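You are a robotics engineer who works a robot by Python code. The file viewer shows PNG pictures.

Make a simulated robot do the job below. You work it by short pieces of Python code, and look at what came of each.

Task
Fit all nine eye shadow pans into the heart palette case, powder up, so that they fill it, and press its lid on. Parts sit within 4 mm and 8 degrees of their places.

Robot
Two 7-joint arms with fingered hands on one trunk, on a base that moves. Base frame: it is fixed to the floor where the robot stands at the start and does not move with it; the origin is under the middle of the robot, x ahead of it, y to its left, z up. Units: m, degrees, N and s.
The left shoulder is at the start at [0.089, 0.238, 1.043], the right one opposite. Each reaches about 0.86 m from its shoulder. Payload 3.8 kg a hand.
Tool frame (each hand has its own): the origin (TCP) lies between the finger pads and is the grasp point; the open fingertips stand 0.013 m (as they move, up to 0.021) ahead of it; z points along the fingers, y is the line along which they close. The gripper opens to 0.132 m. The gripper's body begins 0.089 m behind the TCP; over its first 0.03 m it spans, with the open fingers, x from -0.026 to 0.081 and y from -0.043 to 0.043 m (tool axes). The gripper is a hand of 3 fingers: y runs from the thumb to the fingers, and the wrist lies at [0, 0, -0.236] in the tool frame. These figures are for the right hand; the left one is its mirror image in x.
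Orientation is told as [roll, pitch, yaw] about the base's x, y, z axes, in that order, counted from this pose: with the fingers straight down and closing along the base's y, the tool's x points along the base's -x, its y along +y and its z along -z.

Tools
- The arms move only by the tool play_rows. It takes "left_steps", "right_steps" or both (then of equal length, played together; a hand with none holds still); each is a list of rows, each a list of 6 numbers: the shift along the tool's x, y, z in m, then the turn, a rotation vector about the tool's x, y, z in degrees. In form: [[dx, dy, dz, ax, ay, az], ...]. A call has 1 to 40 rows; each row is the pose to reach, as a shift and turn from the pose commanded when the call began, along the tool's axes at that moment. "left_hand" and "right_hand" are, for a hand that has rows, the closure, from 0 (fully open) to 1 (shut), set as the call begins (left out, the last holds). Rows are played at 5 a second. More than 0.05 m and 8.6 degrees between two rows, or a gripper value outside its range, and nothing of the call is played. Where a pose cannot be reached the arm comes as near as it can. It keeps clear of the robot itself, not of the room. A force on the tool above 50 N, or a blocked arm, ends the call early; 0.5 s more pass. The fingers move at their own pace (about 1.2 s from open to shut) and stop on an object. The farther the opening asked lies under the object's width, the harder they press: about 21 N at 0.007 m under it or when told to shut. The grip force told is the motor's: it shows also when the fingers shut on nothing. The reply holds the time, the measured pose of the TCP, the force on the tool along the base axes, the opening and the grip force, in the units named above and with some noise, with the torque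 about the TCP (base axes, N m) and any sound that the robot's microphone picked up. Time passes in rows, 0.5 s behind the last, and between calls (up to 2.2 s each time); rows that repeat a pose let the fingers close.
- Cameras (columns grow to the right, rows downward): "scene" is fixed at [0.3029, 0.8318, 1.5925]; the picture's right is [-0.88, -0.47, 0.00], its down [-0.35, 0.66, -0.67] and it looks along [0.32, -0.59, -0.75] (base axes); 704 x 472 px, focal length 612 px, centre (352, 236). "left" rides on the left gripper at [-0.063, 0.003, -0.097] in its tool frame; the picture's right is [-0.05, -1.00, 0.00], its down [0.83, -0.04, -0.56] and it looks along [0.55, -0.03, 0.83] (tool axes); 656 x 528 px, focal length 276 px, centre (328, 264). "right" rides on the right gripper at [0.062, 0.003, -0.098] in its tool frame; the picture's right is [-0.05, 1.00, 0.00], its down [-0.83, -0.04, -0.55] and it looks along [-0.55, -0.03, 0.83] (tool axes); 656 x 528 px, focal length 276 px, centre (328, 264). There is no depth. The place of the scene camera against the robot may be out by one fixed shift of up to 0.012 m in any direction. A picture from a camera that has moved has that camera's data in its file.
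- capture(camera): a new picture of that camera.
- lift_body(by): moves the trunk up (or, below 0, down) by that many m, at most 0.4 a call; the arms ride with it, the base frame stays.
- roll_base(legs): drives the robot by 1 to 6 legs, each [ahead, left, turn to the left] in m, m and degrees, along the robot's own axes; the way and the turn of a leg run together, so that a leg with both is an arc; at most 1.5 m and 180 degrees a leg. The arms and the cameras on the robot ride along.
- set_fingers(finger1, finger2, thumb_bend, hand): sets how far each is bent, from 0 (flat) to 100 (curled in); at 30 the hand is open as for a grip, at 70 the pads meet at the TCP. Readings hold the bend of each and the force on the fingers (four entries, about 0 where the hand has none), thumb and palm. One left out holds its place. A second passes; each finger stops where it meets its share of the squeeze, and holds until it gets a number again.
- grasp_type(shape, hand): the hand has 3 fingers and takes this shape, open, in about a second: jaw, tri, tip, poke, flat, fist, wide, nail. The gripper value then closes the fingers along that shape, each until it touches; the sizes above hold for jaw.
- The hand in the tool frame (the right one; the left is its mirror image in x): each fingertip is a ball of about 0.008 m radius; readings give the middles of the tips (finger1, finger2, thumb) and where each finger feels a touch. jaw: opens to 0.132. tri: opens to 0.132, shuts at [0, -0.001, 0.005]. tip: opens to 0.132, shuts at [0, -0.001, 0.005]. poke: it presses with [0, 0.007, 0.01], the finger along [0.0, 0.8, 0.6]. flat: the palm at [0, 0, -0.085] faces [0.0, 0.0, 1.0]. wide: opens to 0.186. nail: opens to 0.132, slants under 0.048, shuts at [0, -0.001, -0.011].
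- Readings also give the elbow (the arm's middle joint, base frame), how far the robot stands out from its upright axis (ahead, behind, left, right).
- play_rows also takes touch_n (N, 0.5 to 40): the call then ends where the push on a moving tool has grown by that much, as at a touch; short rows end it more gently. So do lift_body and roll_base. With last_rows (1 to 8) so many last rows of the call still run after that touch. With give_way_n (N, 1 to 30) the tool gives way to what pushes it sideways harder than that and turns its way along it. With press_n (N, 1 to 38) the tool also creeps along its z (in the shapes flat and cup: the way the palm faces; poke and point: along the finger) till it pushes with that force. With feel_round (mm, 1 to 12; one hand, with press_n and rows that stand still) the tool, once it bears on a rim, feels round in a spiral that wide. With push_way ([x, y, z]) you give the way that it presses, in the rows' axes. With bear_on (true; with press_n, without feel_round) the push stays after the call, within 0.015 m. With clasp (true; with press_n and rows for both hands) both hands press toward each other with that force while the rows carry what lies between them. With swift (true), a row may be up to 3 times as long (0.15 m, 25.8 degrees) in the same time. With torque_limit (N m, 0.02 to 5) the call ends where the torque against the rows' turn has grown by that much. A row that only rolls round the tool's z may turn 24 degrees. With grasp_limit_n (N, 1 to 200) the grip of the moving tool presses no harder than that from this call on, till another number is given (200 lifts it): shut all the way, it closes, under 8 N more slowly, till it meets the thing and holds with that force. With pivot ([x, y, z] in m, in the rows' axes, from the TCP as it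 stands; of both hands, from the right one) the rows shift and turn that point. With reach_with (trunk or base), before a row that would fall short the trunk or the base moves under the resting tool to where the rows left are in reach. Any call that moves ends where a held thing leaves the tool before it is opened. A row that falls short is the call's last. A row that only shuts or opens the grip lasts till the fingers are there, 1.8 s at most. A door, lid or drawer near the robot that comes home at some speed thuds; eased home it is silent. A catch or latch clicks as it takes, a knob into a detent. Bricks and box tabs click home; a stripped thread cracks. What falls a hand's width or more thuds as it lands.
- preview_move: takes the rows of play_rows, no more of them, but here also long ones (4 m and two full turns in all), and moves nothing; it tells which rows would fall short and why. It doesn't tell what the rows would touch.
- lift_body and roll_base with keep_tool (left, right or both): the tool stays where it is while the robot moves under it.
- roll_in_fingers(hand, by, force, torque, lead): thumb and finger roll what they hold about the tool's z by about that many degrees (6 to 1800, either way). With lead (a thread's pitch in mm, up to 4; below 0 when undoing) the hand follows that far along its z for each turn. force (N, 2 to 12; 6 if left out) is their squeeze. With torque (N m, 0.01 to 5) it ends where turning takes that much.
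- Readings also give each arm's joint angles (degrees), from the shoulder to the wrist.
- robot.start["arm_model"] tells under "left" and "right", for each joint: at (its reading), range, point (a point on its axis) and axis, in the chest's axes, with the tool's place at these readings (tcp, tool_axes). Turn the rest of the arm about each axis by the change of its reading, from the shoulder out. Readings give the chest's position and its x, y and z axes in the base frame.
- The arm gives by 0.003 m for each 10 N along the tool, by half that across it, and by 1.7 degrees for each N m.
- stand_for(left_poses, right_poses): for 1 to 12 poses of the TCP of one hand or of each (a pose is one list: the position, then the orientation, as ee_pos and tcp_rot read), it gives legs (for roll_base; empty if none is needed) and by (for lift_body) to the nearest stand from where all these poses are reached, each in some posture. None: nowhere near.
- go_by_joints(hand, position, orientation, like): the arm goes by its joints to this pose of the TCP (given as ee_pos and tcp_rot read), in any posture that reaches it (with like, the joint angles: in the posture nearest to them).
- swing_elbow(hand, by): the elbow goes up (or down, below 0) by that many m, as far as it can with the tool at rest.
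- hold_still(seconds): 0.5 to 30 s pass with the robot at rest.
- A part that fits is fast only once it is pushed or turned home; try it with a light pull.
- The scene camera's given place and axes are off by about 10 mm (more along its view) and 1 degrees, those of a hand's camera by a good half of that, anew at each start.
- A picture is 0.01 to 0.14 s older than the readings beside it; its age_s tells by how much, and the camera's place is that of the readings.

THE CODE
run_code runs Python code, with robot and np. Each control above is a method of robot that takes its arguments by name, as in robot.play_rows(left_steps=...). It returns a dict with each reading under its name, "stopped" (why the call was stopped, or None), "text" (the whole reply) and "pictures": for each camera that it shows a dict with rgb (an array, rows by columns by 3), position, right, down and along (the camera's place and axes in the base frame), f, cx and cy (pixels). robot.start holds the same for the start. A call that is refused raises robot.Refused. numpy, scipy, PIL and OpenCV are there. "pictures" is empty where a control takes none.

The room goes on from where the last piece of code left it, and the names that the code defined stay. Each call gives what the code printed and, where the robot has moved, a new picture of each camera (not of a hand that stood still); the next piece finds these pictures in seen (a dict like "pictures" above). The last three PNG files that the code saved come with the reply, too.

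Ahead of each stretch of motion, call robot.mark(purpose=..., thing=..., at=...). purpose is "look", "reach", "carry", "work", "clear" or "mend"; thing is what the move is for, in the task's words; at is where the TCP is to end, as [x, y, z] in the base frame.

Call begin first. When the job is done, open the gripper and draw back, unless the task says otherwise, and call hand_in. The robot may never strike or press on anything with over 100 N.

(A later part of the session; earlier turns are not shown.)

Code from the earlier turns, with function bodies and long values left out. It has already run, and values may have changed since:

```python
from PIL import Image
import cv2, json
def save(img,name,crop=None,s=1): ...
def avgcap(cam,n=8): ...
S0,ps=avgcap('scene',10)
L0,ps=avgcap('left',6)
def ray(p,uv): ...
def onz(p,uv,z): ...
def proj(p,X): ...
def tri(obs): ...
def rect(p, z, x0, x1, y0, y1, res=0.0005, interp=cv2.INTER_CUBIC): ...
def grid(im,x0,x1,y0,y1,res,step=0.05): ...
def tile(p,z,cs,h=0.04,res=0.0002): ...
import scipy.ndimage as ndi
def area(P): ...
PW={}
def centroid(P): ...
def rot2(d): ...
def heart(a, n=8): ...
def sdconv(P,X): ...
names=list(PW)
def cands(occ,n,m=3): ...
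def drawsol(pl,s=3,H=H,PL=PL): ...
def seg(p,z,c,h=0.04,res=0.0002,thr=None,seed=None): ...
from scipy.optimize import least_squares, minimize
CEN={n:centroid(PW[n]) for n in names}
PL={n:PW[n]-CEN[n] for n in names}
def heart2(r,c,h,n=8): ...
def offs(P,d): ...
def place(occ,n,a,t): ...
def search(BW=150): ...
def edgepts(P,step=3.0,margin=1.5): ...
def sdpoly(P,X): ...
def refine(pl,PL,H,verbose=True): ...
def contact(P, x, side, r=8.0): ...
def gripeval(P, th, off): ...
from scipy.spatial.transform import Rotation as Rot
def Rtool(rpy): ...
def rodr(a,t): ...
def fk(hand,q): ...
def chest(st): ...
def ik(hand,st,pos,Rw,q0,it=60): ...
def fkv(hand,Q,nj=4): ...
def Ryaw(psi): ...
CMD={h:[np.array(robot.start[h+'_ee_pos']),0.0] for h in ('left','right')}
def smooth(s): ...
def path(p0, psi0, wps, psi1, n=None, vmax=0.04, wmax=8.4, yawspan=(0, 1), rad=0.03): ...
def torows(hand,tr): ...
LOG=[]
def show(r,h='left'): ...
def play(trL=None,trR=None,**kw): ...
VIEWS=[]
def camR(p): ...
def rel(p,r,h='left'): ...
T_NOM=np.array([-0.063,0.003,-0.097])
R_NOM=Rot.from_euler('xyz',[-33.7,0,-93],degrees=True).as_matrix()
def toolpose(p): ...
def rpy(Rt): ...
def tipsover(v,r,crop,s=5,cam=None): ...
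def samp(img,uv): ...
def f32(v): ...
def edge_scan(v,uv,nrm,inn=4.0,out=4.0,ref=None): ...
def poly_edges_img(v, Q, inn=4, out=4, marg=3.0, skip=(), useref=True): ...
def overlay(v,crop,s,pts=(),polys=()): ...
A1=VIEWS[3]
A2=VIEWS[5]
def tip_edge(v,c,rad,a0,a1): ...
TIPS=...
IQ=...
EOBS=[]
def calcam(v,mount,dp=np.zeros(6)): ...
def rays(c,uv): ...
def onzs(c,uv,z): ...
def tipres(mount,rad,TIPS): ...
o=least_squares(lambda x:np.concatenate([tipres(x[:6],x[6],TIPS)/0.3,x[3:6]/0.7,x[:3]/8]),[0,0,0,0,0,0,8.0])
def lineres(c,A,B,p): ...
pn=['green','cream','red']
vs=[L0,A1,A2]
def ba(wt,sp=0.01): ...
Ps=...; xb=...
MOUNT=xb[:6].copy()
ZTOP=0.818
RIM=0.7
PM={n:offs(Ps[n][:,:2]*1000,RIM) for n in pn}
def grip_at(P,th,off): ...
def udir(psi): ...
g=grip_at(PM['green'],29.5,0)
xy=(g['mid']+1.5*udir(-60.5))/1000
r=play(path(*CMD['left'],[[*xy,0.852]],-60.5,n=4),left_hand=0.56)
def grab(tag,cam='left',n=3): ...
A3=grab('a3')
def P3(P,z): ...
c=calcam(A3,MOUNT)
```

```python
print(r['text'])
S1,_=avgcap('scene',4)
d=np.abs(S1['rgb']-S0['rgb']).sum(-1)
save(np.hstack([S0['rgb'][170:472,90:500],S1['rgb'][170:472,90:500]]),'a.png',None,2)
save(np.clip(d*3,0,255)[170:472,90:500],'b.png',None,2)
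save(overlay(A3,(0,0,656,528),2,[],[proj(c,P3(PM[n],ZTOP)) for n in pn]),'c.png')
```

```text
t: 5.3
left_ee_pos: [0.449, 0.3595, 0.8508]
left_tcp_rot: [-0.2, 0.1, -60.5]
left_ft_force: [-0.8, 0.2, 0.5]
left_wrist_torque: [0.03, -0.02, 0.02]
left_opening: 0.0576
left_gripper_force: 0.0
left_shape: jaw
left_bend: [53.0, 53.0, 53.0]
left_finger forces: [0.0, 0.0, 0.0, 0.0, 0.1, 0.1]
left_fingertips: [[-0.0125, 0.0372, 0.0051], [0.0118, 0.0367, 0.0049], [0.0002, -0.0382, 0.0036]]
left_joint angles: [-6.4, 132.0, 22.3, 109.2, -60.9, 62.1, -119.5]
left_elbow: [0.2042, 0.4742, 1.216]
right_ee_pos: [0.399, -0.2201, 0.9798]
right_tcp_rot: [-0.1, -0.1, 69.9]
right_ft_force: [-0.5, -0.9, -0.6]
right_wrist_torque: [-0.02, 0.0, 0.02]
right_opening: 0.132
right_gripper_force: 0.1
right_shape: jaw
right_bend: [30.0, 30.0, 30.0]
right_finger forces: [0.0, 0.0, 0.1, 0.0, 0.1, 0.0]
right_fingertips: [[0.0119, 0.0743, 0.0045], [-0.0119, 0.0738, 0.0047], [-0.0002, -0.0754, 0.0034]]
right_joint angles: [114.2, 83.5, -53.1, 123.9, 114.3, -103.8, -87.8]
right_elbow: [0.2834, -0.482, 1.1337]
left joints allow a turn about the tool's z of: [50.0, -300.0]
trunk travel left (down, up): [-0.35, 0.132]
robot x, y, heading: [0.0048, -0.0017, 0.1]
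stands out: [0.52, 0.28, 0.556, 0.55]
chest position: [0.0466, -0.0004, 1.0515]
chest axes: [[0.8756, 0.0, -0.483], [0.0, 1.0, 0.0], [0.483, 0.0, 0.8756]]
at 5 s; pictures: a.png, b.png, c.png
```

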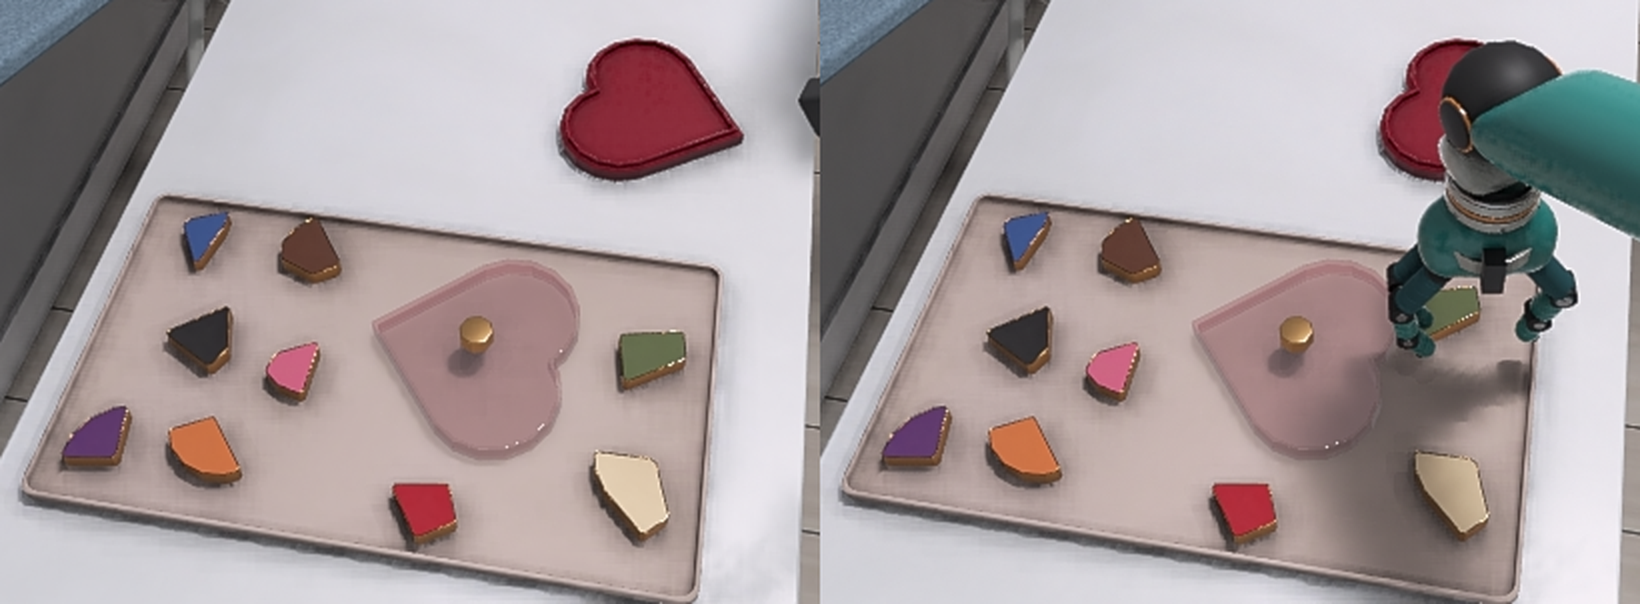

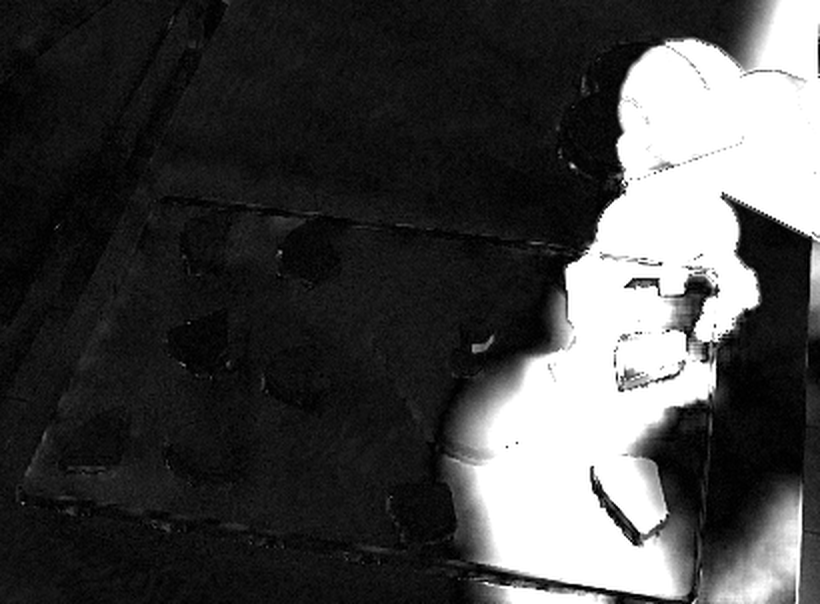

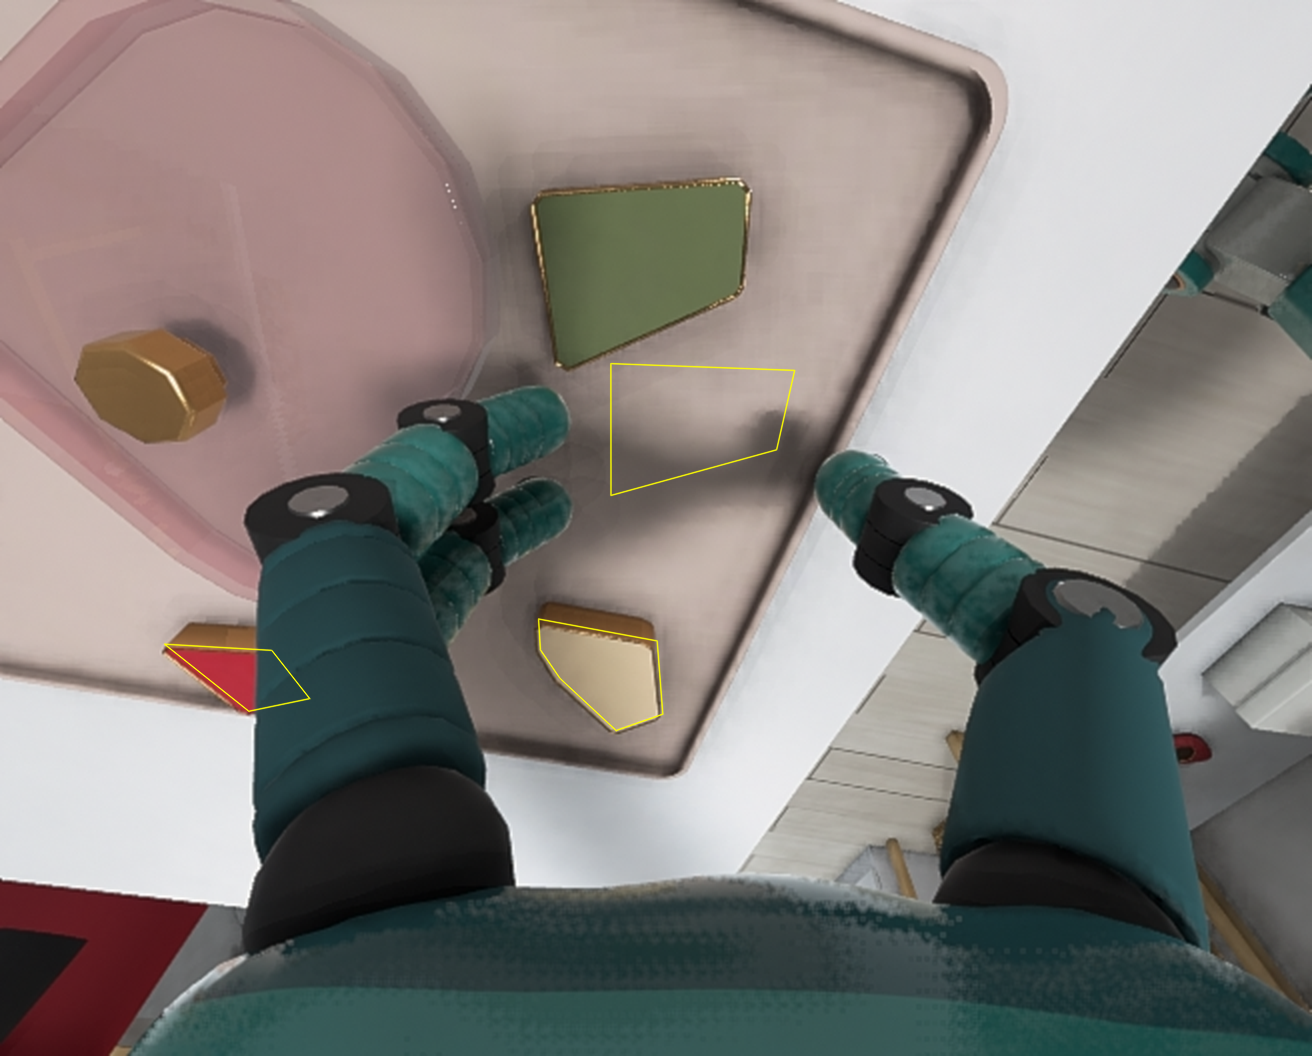

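```python
def toolpose_est(v):
    if 'tpe' in v: return v['tpe']
    Pc,Rc=toolpose(v); Pe=np.array(v['r']['left_ee_pos']); Re=Rtool(v['r']['left_tcp_rot'])
    Rm=Ryaw(v['cmd'][1]); Pm=v['cmd'][0]
    if np.linalg.norm(Pm-Pc)>0.004: P=(Pc+Pe)/2
    else: P=0.5*Pm+0.25*Pc+0.25*Pe
    R=Rot.from_matrix([Rc,Re]).mean().as_matrix()
    v['tpe']=(P,R); return P,R
for w in (L0,A1,A2,A3): w['tp']=toolpose_est(w)
# shapes (powder outline, local frame = first scene frame about centroid)
SH={n:offs(PL[n],-0.5) for n in names}
INST={}  # key -> dict(name,pose=[x,y,th],z='tray')
for n in names: INST[n+'0']=dict(name=n,pose=np.array([*(CEN[n]+[1.5,-6]),0.0]),z='tray')
INST['green1']=dict(name='green',pose=np.array([482,325,5.0]),z='tray')
ZS={'tray':818.0}
OBS=[(vv,n+'0',i,p) for vv,n,i,p in EOBS]
for key,Q,sk in [('green1',[(562,374),(742,290),(748,180),(533,198)],()),('cream0',[(615,731),(662,715),(654,644),(539,623),(538,652),(558,682)],()),('red0',[(249,713),(310,700),(272,654),(163,648)],(0,1))]:
    for i,p in poly_edges_img(A3,np.array(Q)/2,3.5,3,3,sk): OBS.append((A3,key,i,p))
TIPS+=[(A3,0,tip_edge(A3,(267.5,210.5),17.6,-50,100)),(A3,1,tip_edge(A3,(270.5,254),15.3,-50,85)),(A3,2,tip_edge(A3,(425,242.5),17.2,70,200))]
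def ipoly(key,SH_=None,pose=None):
    I=INST[key];pose=I['pose'] if pose is None else pose
    return (SH_ or SH)[I['name']]@rot2(pose[2]).T+pose[:2]
TIPR=8.0
def BA(views=None,free_mount=True,sp=0.6,sr=0.12,verbose=True):
    global MOUNT,TIPR
    obs=[o for o in OBS if views is None or any(o[0] is w for w in views)]
    vs=list({id(o[0]):o[0] for o in obs}.values()); keys=sorted({o[1] for o in obs}); ns=sorted({INST[k]['name'] for k in keys}); zs=sorted({INST[k]['z'] for k in keys})
    x0=np.concatenate([MOUNT,[TIPR],[ZS[z] for z in zs]]+[SH[n].ravel() for n in ns]+[INST[k]['pose'] for k in keys]+[w.get('dp',np.zeros(6)) for w in vs])
    def unp(x):
        k=7;Z=dict(zip(zs,x[k:k+len(zs)]));k+=len(zs);S={}
        for n in ns: m=len(SH[n]);S[n]=x[k:k+2*m].reshape(-1,2);k+=2*m
        Po={}
        for kk in keys: Po[kk]=x[k:k+3];k+=3
        return Z,S,Po,x[k:].reshape(-1,6)
    def rf(x):
        Z,S,Po,dp=unp(x);cs={id(w):calcam(w,x[:6],dp[i]) for i,w in enumerate(vs)}
        W={k:P3(ipoly(k,S,Po[k]),Z[INST[k]['z']]/1000) for k in keys}
        out=[lineres(cs[id(vv)],W[k][i],W[k][(i+1)%len(W[k])],p)*np.sqrt(min(1,4/len(p)))/0.3 for vv,k,i,p in obs]
        return np.concatenate(out+[tipres(x[:6],x[6],TIPS)/0.35,x[3:6]/1.0,x[:3]/8,(dp[:,:3]/sp).ravel(),(dp[:,3:]/sr).ravel()]+[(S[n]-SH0[n]).ravel()/2.0 for n in ns])
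    s=least_squares(rf,x0,loss='soft_l1',x_scale='jac',max_nfev=40);Z,S,Po,dp=unp(s.x)
    MOUNT=s.x[:6].copy();TIPR=s.x[6];ZS.update(Z);SH.update(S)
    for k in keys: INST[k]['pose']=Po[k].copy()
    for w,d in zip(vs,dp): w['dp']=d.copy()
    if verbose:
        print('mount',s.x[:7].round(2),{k:round(z,2) for k,z in Z.items()},'cost',round(s.cost,1))
        for w,d in zip(vs,dp):
            c=calcam(w,MOUNT,d);print(' ',w['tag'],d.round(2),'fit-cmd',((c['P']-w['cmd'][0])*1000).round(1),'fit-cam',((c['P']-toolpose(w)[0])*1000).round(1))
    return s
SH0={n:SH[n].copy() for n in names}
np.set_printoptions(suppress=True,linewidth=160)
s=BA()
print(INST['green0'],INST['green1'])
def cam_of(v): return calcam(v,MOUNT,v.get('dp',np.zeros(6)))
b=(0.42,0.58,0.26,0.42)
save(np.hstack([grid(rect(cam_of(w),ZS['tray']/1000,*b,0.0002),*b,0.0002,0.02) for w in (A2,A3)]),'a.png')
```

```text
mount [  0.68   7.46 -13.26  -0.24  -0.55  -0.47   8.05] {'tray': np.float64(819.04)} cost 130.2
  a1 [-0.33 -0.47  0.24 -0.12  0.04  0.02] fit-cmd [-0.4 -0.  -0.3] fit-cam [ 0.4 -1.8  0.4]
  a2 [-0.36 -0.31 -0.22 -0.   -0.02 -0.01] fit-cmd [-0.3 -0.6 -0.7] fit-cam [0.7 0.7 0.5]
  start [ 0.43  0.4   0.    0.05 -0.07  0.08] fit-cmd [0.2 0.7 0.3] fit-cam [0.2 0.7 0.3]
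  a3 [ 0.28  0.37 -0.02  0.03  0.   -0.04] fit-cmd [ 0.4  0.5 -0.3] fit-cam [ 0.  -0.2 -0.5]
{'name': 'green', 'pose': array([450.41481561, 360.41659732,   0.25320246]), 'z': 'tray'} {'name': 'green', 'pose': array([482.94375232, 333.38432184,   5.74306494]), 'z': 'tray'}
at 5 s; pictures: a.png
```

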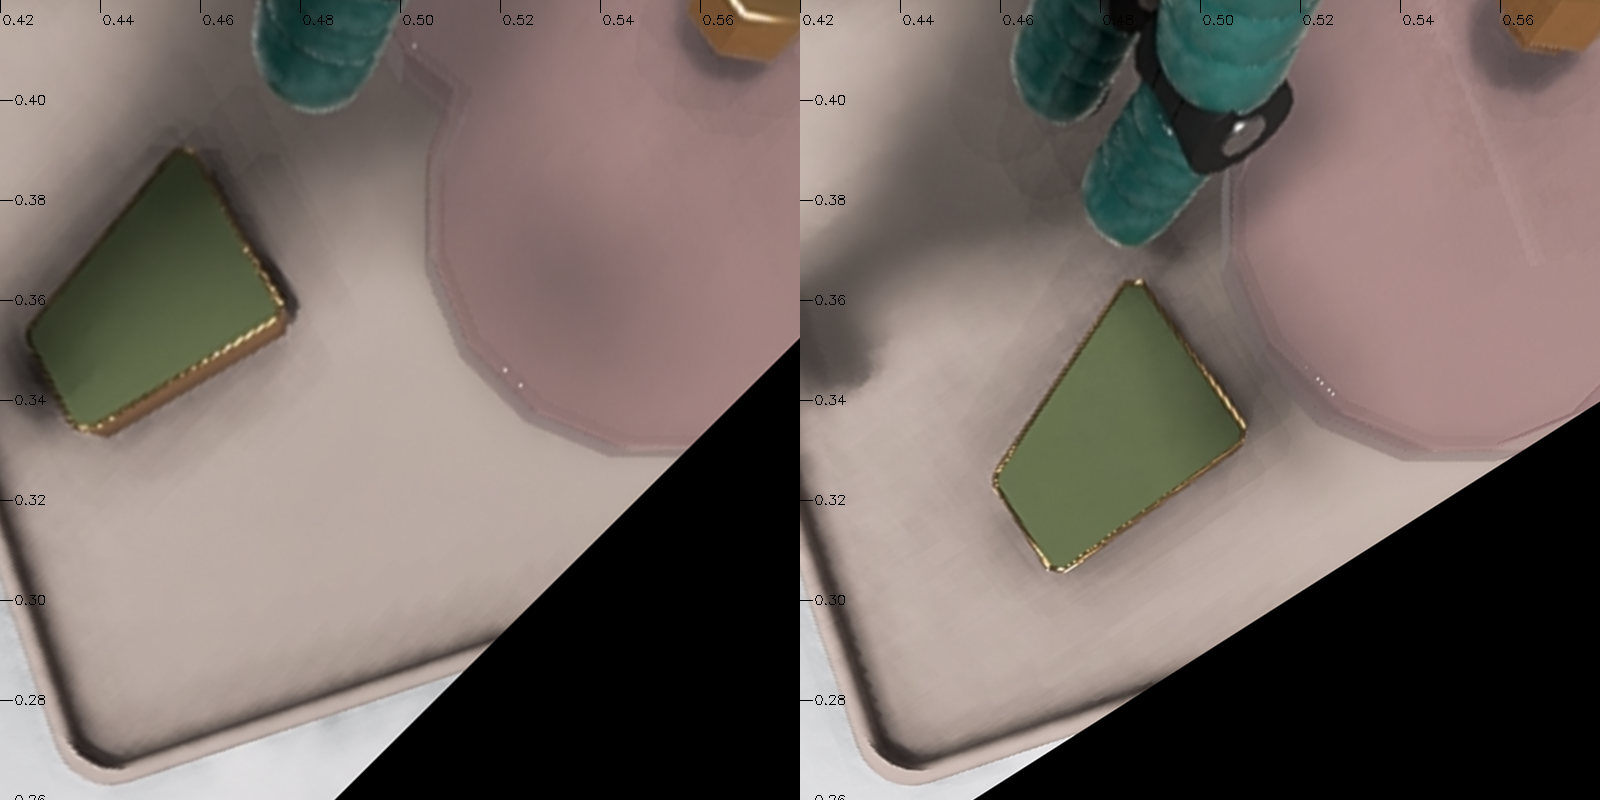

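```python
ims=[]
zt=ZS['tray']/1000
for w,key,crop in [(A3,'cream0',(255,290,345,375)),(A2,'cream0',(235,250,325,335)),(A1,'red0',(60,50,150,135)),(A2,'green0',(292,145,382,230))]:
    c=cam_of(w);P=offs(ipoly(key),0.8)
    ims.append(overlay(w,crop,8,[],[proj(c,P3(P,zt-0.0003)),proj(c,P3(P,zt-0.012))]))
save(np.vstack([np.hstack(ims[:2]),np.hstack(ims[2:])]),'a.png')
```

```text
at 5 s; pictures: a.png
```

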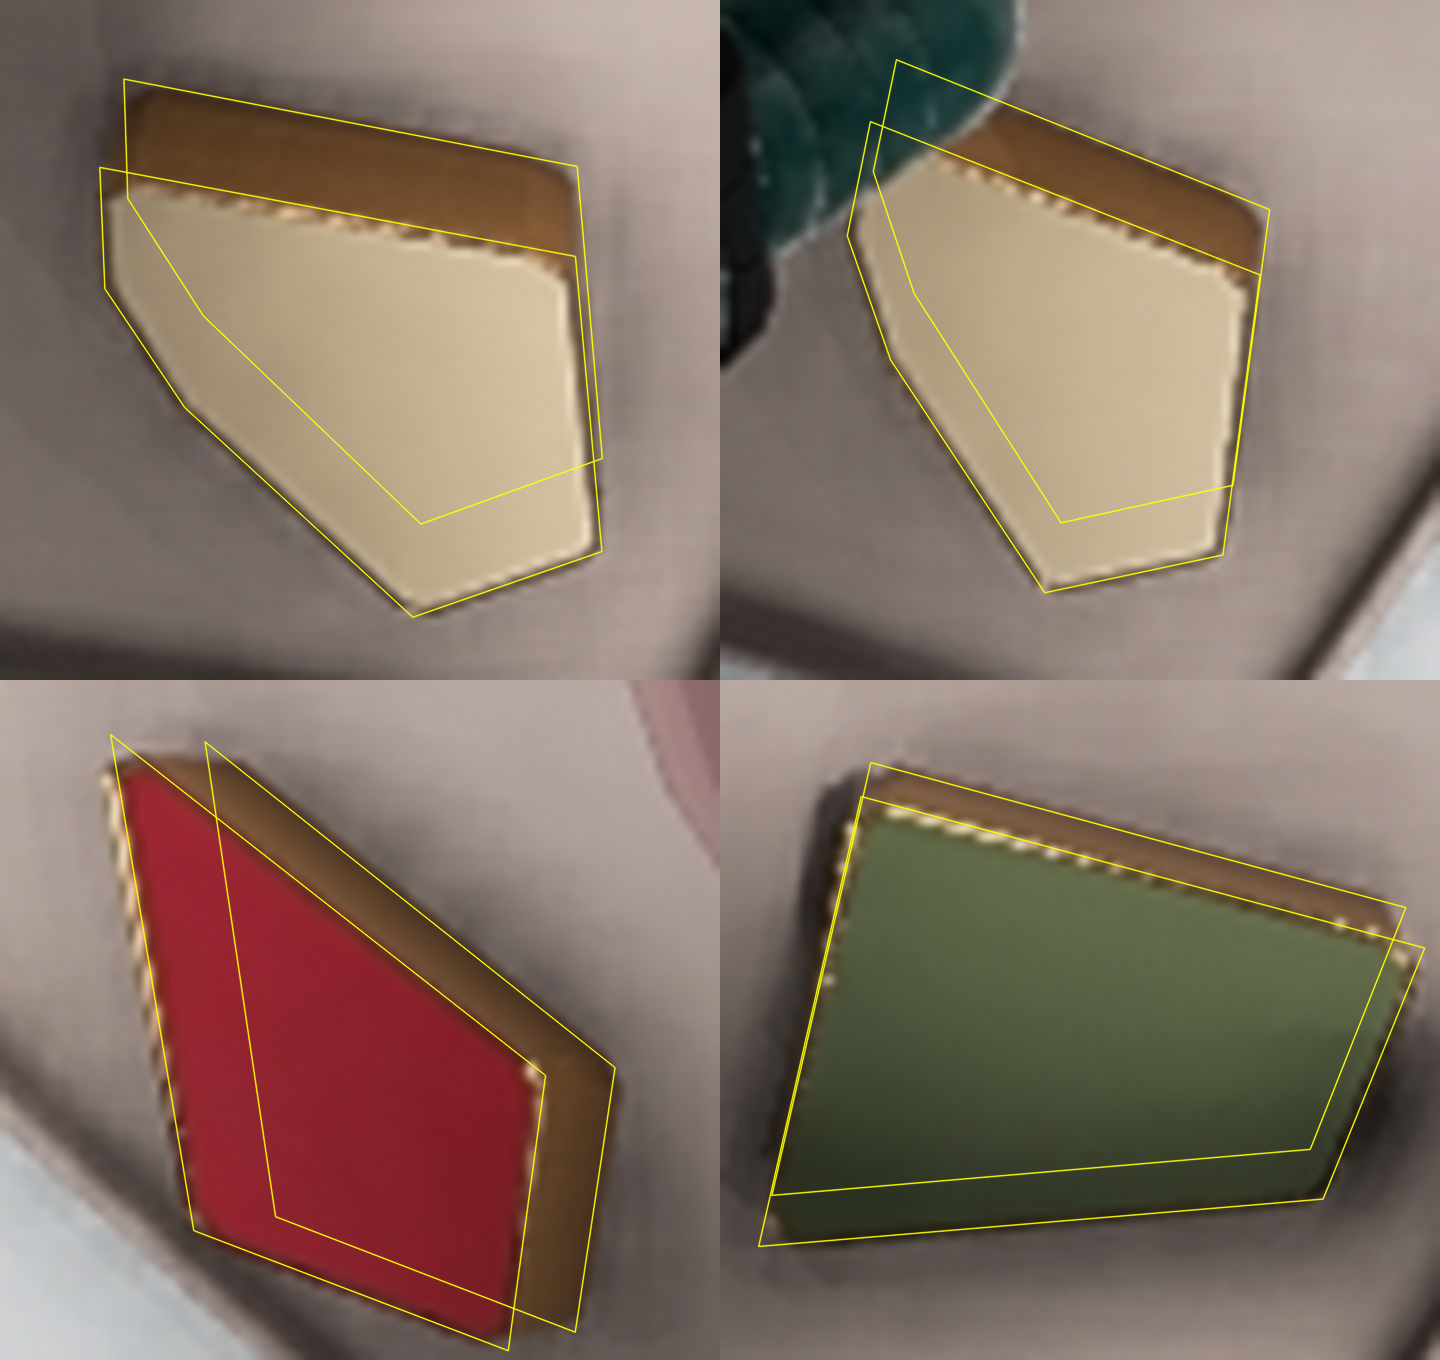

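```python
print([ (x['left_bend'],x['left_opening']) for x in LOG])
RIM=0.8
def body(key): return offs(ipoly(key),RIM)
def enorm(P,i):
    e=P[(i+1)%len(P)]-P[i];return np.degrees(np.arctan2(-e[0],e[1]))
P=body('green1');print([round(enorm(P,i),1) for i in range(4)])
for th in (enorm(P,0),enorm(P,0)-4):
  for off in (-4,-2,0,2,4):
    g=grip_at(P,th,off); print(round(th,1),off,g and (round(g['worst'],1),g['mid'].round(1),round(g['w'],1),np.round(g['ang'],1),g['balls'].round(0).tolist()))
```

```text
[([30.0, 30.0, 30.0], 0.1316), ([48.0, 48.0, 45.0], 0.0777), ([53.0, 53.0, 53.0], 0.0576)]
[np.float64(146.0), np.float64(-146.2), np.float64(-54.0), np.float64(35.1)]
146.0 -4 (np.float64(20.0), array([481.1, 329.7]), np.float64(31.9), array([ -0.,  -0., -20.]), [[468.0, 353.0], [455.0, 333.0], [501.0, 316.0]])
146.0 -2 (np.float64(20.0), array([482.5, 331.2]), np.float64(32.6), array([ -0.,  -0., -20.]), [[469.0, 355.0], [456.0, 335.0], [503.0, 318.0]])
146.0 0 (np.float64(20.0), array([483.9, 332.6]), np.float64(33.3), array([ -0.,  -0., -20.]), [[470.0, 356.0], [457.0, 337.0], [504.0, 319.0]])
146.0 2 (np.float64(20.0), array([485.4, 334.1]), np.float64(34.1), array([ -0.,  -0., -20.]), [[471.0, 358.0], [458.0, 338.0], [506.0, 320.0]])
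146.0 4 (np.float64(20.0), array([486.8, 335.5]), np.float64(34.8), array([ -0.,  -0., -20.]), [[472.0, 360.0], [459.0, 340.0], [508.0, 321.0]])
142.0 -4 (np.float64(16.0), array([480.8, 329.9]), np.float64(31.4), array([ -4.,  -4., -16.]), [[469.0, 354.0], [455.0, 335.0], [499.0, 315.0]])
142.0 -2 (np.float64(16.0), array([482.2, 331.3]), np.float64(32.1), array([ -4.,  -4., -16.]), [[470.0, 356.0], [457.0, 336.0], [501.0, 316.0]])
142.0 0 (np.float64(16.0), array([483.6, 332.8]), np.float64(32.8), array([ -4.,  -4., -16.]), [[471.0, 358.0], [458.0, 338.0], [503.0, 318.0]])
142.0 2 (np.float64(16.0), array([485. , 334.2]), np.float64(33.5), array([ -4.,  -4., -16.]), [[472.0, 359.0], [459.0, 339.0], [505.0, 319.0]])
142.0 4 (np.float64(16.0), array([486.4, 335.6]), np.float64(34.2), array([ -4.,  -4., -16.]), [[473.0, 361.0], [460.0, 341.0], [506.0, 320.0]])
at 5 s; pictures: none, as the robot has not moved
```

```python
g=grip_at(body('green1'),144,0); psi=54.0
xy=(g['mid']+0.5*udir(psi))/1000
robot.mark(purpose='reach',thing='green eye shadow pan',at=[*map(float,xy),0.821])
r=play(path(*CMD['left'],[[*xy,0.846]],psi),left_hand=0.65)
A4=grab('a4'); A4['tp']=toolpose_est(A4)
c=cam_of(A4)
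save(overlay(A4,(200,120,500,340),4,[],[proj(c,P3(ipoly('green1'),ZS['tray']/1000))]),'a.png')
```

```text
t 8.8 stopped None | pos [0.4844, 0.3337, 0.8455] rot [0.1, 0.2, 54.1] F [0.9, 0.7, -0.1] open 0.0467 grip 0.1
   tips [[-0.0125, 0.0317, 0.0044], [0.0118, 0.0309, 0.0053], [-0.0001, -0.0323, 0.0044]] ff [0.0, 0.0, 0.1, 0.0, 0.1, 0.1] q [-18.0, 138.0, 33.0, 101.8, -58.0, 61.5, -4.9] elbow [0.2426, 0.4512, 1.2101]
   > left joints allow a turn about the tool's z of: [170.0, -180.0]
cam-cmd [ 0.9  1.2 -0.1] [0.05 0.06 0.02] ee-cmd [ 1.   0.7 -0.5]
at 9 s; pictures: scene, left, a.png
```

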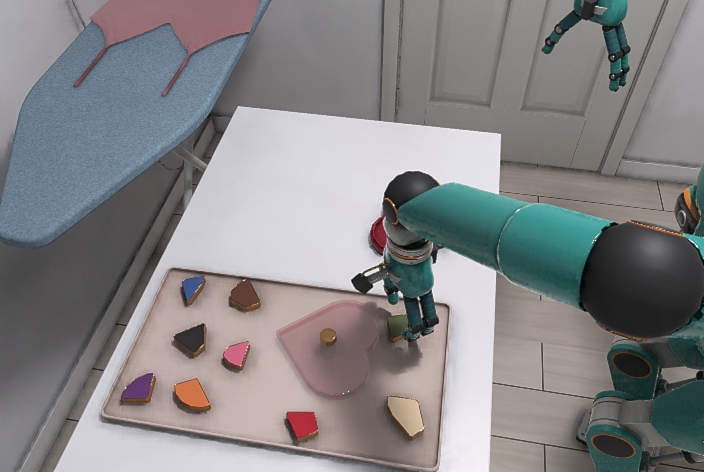

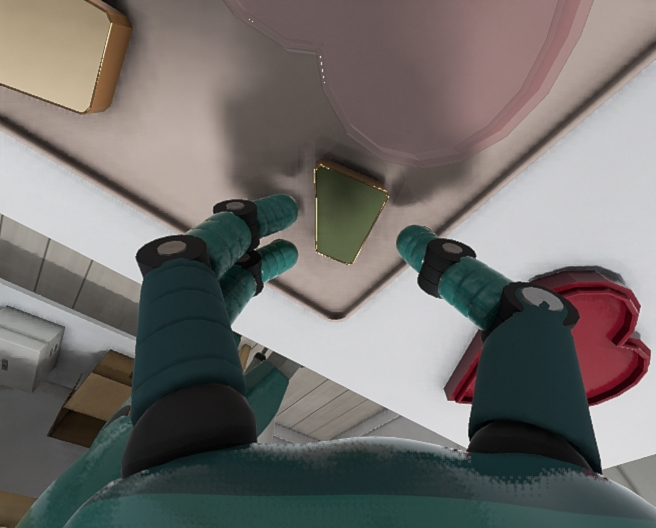

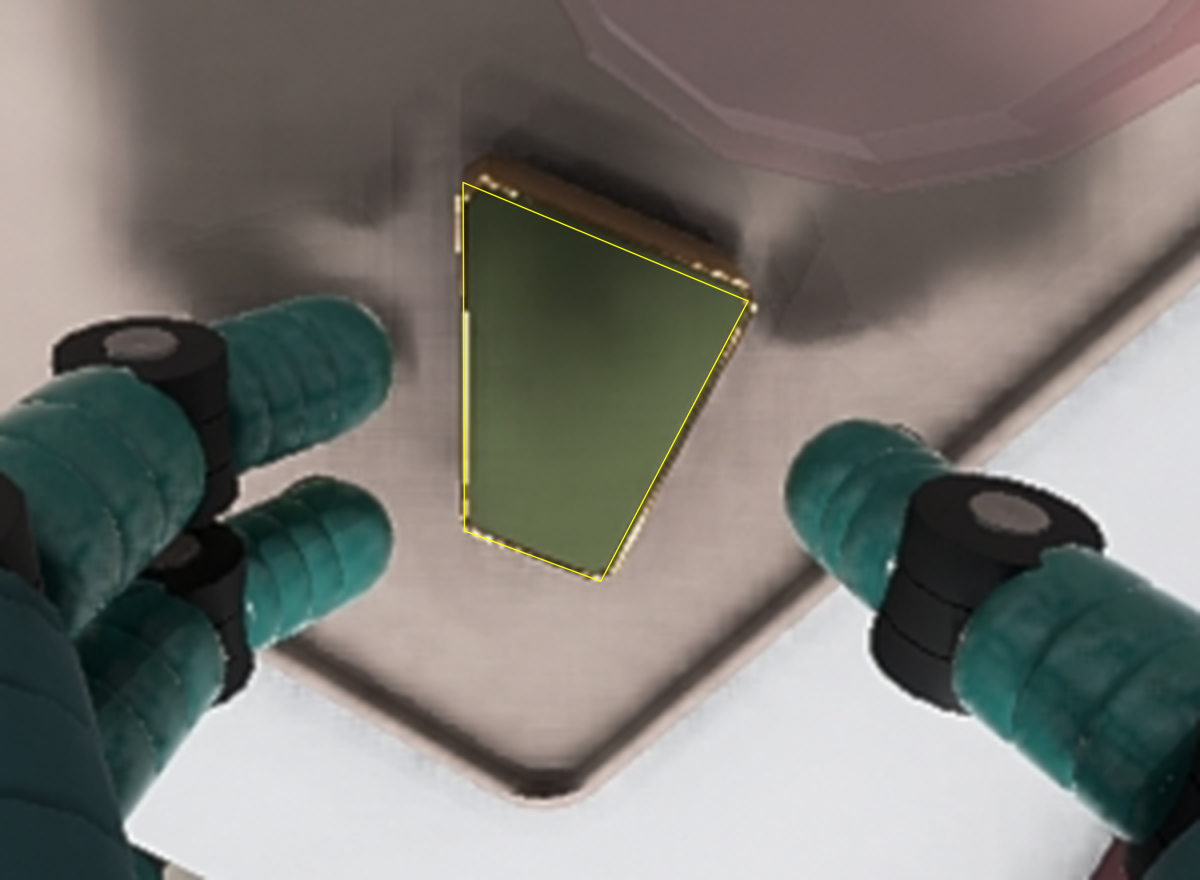

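```python
def addobs(v,key,skip=(),inn=3.5,out=3,it=1,z=None):
    c=cam_of(v);Q=proj(c,P3(ipoly(key),ZS[INST[key]['z']]/1000))
    k=0
    for i,p in poly_edges_img(v,Q,inn,out,3.5,skip): OBS.append((v,key,i,p));k+=len(p)
    return k
print(addobs(A4,'green1'),addobs(A4,'cream0',skip=(0,4,5),inn=6,out=5))
s=BA()
g=grip_at(body('green1'),144,0); xy=(g['mid']+0.5*udir(psi))/1000; print(xy,CMD['left'])
ZG=ZS['tray']/1000-0.0025+0.0047
r=play(path(*CMD['left'],[[*xy,ZG]],psi,n=4),touch_n=4)
if r['stopped'] is None:
    hold=lambda n:[(CMD['left'][0].copy(),CMD['left'][1])]*n
    r=play(hold(1),left_hand=1.0,grasp_limit_n=8)
    G1=grab('g_green'); G1['tp']=toolpose_est(G1)
    save(overlay(G1,(200,140,500,340),4,[],[proj(cam_of(G1),P3(ipoly('green1'),ZS['tray']/1000))]),'a.png')
```

```text
254 210
mount [  0.58   7.36 -13.26  -0.28  -0.6   -0.48   8.05] {'tray': np.float64(818.49)} cost 161.6
  a1 [-0.2  -0.47  0.19 -0.12  0.02  0.03] fit-cmd [-0.3 -0.  -0.3] fit-cam [ 0.6 -1.8  0.4]
  a2 [-0.23 -0.32 -0.45 -0.02 -0.02 -0.01] fit-cmd [-0.2 -0.6 -0.9] fit-cam [0.8 0.7 0.2]
  start [ 0.41  0.5   0.02  0.06 -0.07  0.09] fit-cmd [0.2 0.8 0.4] fit-cam [0.2 0.8 0.4]
  a3 [ 0.47  0.19 -0.26  0.05  0.01 -0.04] fit-cmd [ 0.6  0.4 -0.5] fit-cam [ 0.2 -0.4 -0.7]
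  a4 [-0.35  0.09  0.54 -0.01  0.02 -0.  ] fit-cmd [0.1 0.6 0.4] fit-cam [-0.8 -0.6  0.5]
[0.48355935 0.33284408] [array([0.48338294, 0.33298685, 0.846     ]), 54.0]
t 10.4 stopped None | pos [0.4836, 0.3328, 0.8206] rot [0.2, 0.0, 54.0] F [-0.1, 0.2, -0.4] open 0.0467 grip 0.0
   tips [[-0.0125, 0.0317, 0.0044], [0.0118, 0.0309, 0.0053], [-0.0001, -0.0323, 0.0044]] ff [0.0, 0.1, 0.0, 0.0, 0.0, 0.0] q [-24.1, 138.0, 36.2, 101.9, -61.1, 58.8, -3.3] elbow [0.2496, 0.4512, 1.1996]
   > left joints allow a turn about the tool's z of: [170.0, -180.0]
t 11.9 stopped None | pos [0.4839, 0.3327, 0.8209] rot [0.2, 0.0, 54.0] F [-0.4, -0.1, 0.0] open 0.0316 grip 7.9
   tips [[-0.0122, 0.0218, 0.005], [0.0125, 0.0217, 0.0049], [0.0002, -0.0235, 0.0034]] ff [3.7, 3.1, 0.0, 0.1, 6.4, 0.0] q [-24.1, 138.0, 36.2, 101.9, -61.0, 58.8, -3.4] elbow [0.2535, 0.4558, 1.1999]
   > left_mean force: [0.01, -0.08, 0.06]
   > left_touch: [[-0.0121, 0.0162, 0.0046], [0.0112, 0.0158, 0.0055], [-0.0021, -0.0181, 0.0028]]
   > right_mean force: [-0.03, 0.11, -0.01]
   > left joints allow a turn about the tool's z of: [170.0, -180.0]
cam-cmd [ 0.3 -1.6  1.1] [ 0.05  0.05 -0.16] ee-cmd [ 0.3 -0.1  0.2]
at 12 s; pictures: scene, left, a.png
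```

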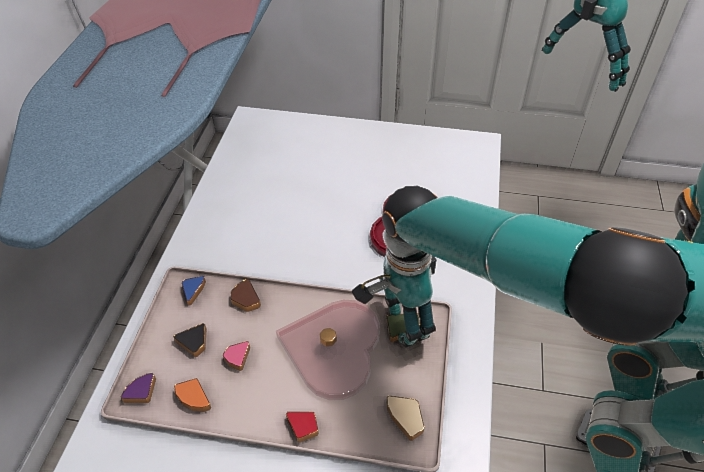

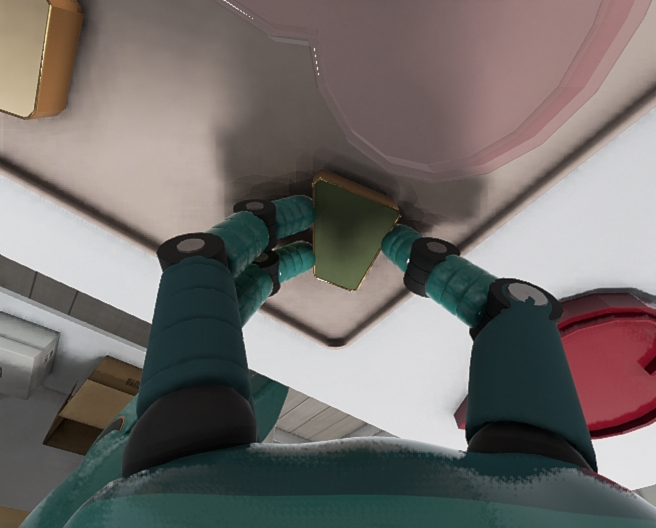

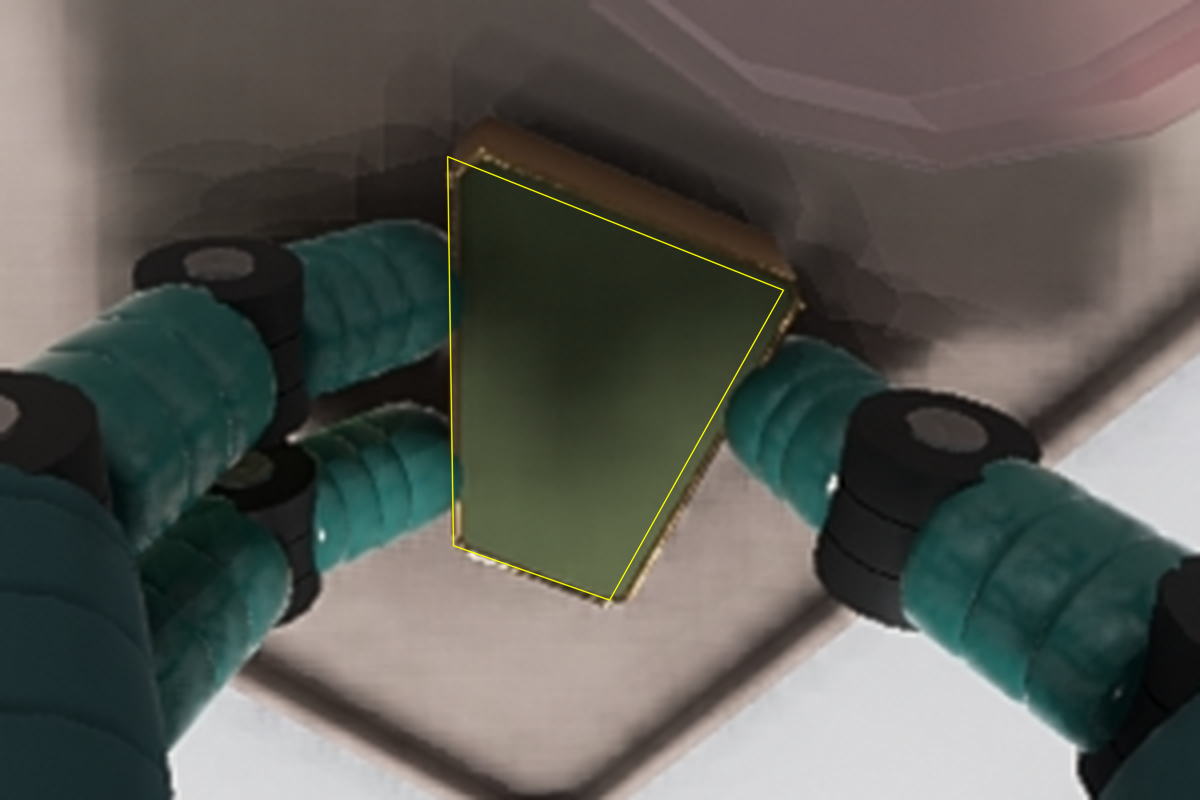

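```python
robot.mark(purpose='carry',thing='green eye shadow pan',at=[0.51,0.13,0.82])
p=CMD['left'][0]
tr=path(*CMD['left'],[p+[0,0,0.075],[0.515,0.16,0.915]],-65,yawspan=(0.12,1),vmax=0.03)
print(len(tr))
r=play(tr)
B1=grab('b1'); B1['tp']=toolpose_est(B1)
save(B1['rgb'],'a.png',None,2)
b=(0.45,0.65,0.03,0.24)
save(grid(rect(cam_of(B1),0.812,*b,0.0002),*b,0.0002,0.02),'b.png')
```

```text
19
t 15.4 stopped None | pos [0.5093, 0.1974, 0.9122] rot [0.0, -0.1, -35.1] F [-0.3, -0.2, -0.2] open 0.0314 grip 7.7
   tips [[-0.0122, 0.0218, 0.005], [0.0125, 0.0217, 0.0049], [0.0002, -0.0235, 0.0034]] ff [3.6, 3.0, 0.1, 0.0, 6.1, 0.0] q [-50.0, 146.7, 90.9, 93.5, -72.4, 87.7, -72.4] elbow [0.3075, 0.4171, 1.1508]
   > left_touch: [[-0.0122, 0.0159, 0.0045], [0.0105, 0.0149, 0.0052], [-0.0022, -0.0181, 0.0039]]
   > left hand out of reach, approached as far as the arm can: row 15 (row 15: joint 2 at its end (1 is at the shoulder); short by 0.01 m and 6.0 degrees)
   > left joints allow a turn about the tool's z of: [100.0, -240.0]
cam-cmd [-5.3 37.4 -2.5] [ 0.01  0.07 29.86] ee-cmd [-5.7 37.4 -2.8]
at 15 s; pictures: scene, left, a.png, b.png
```

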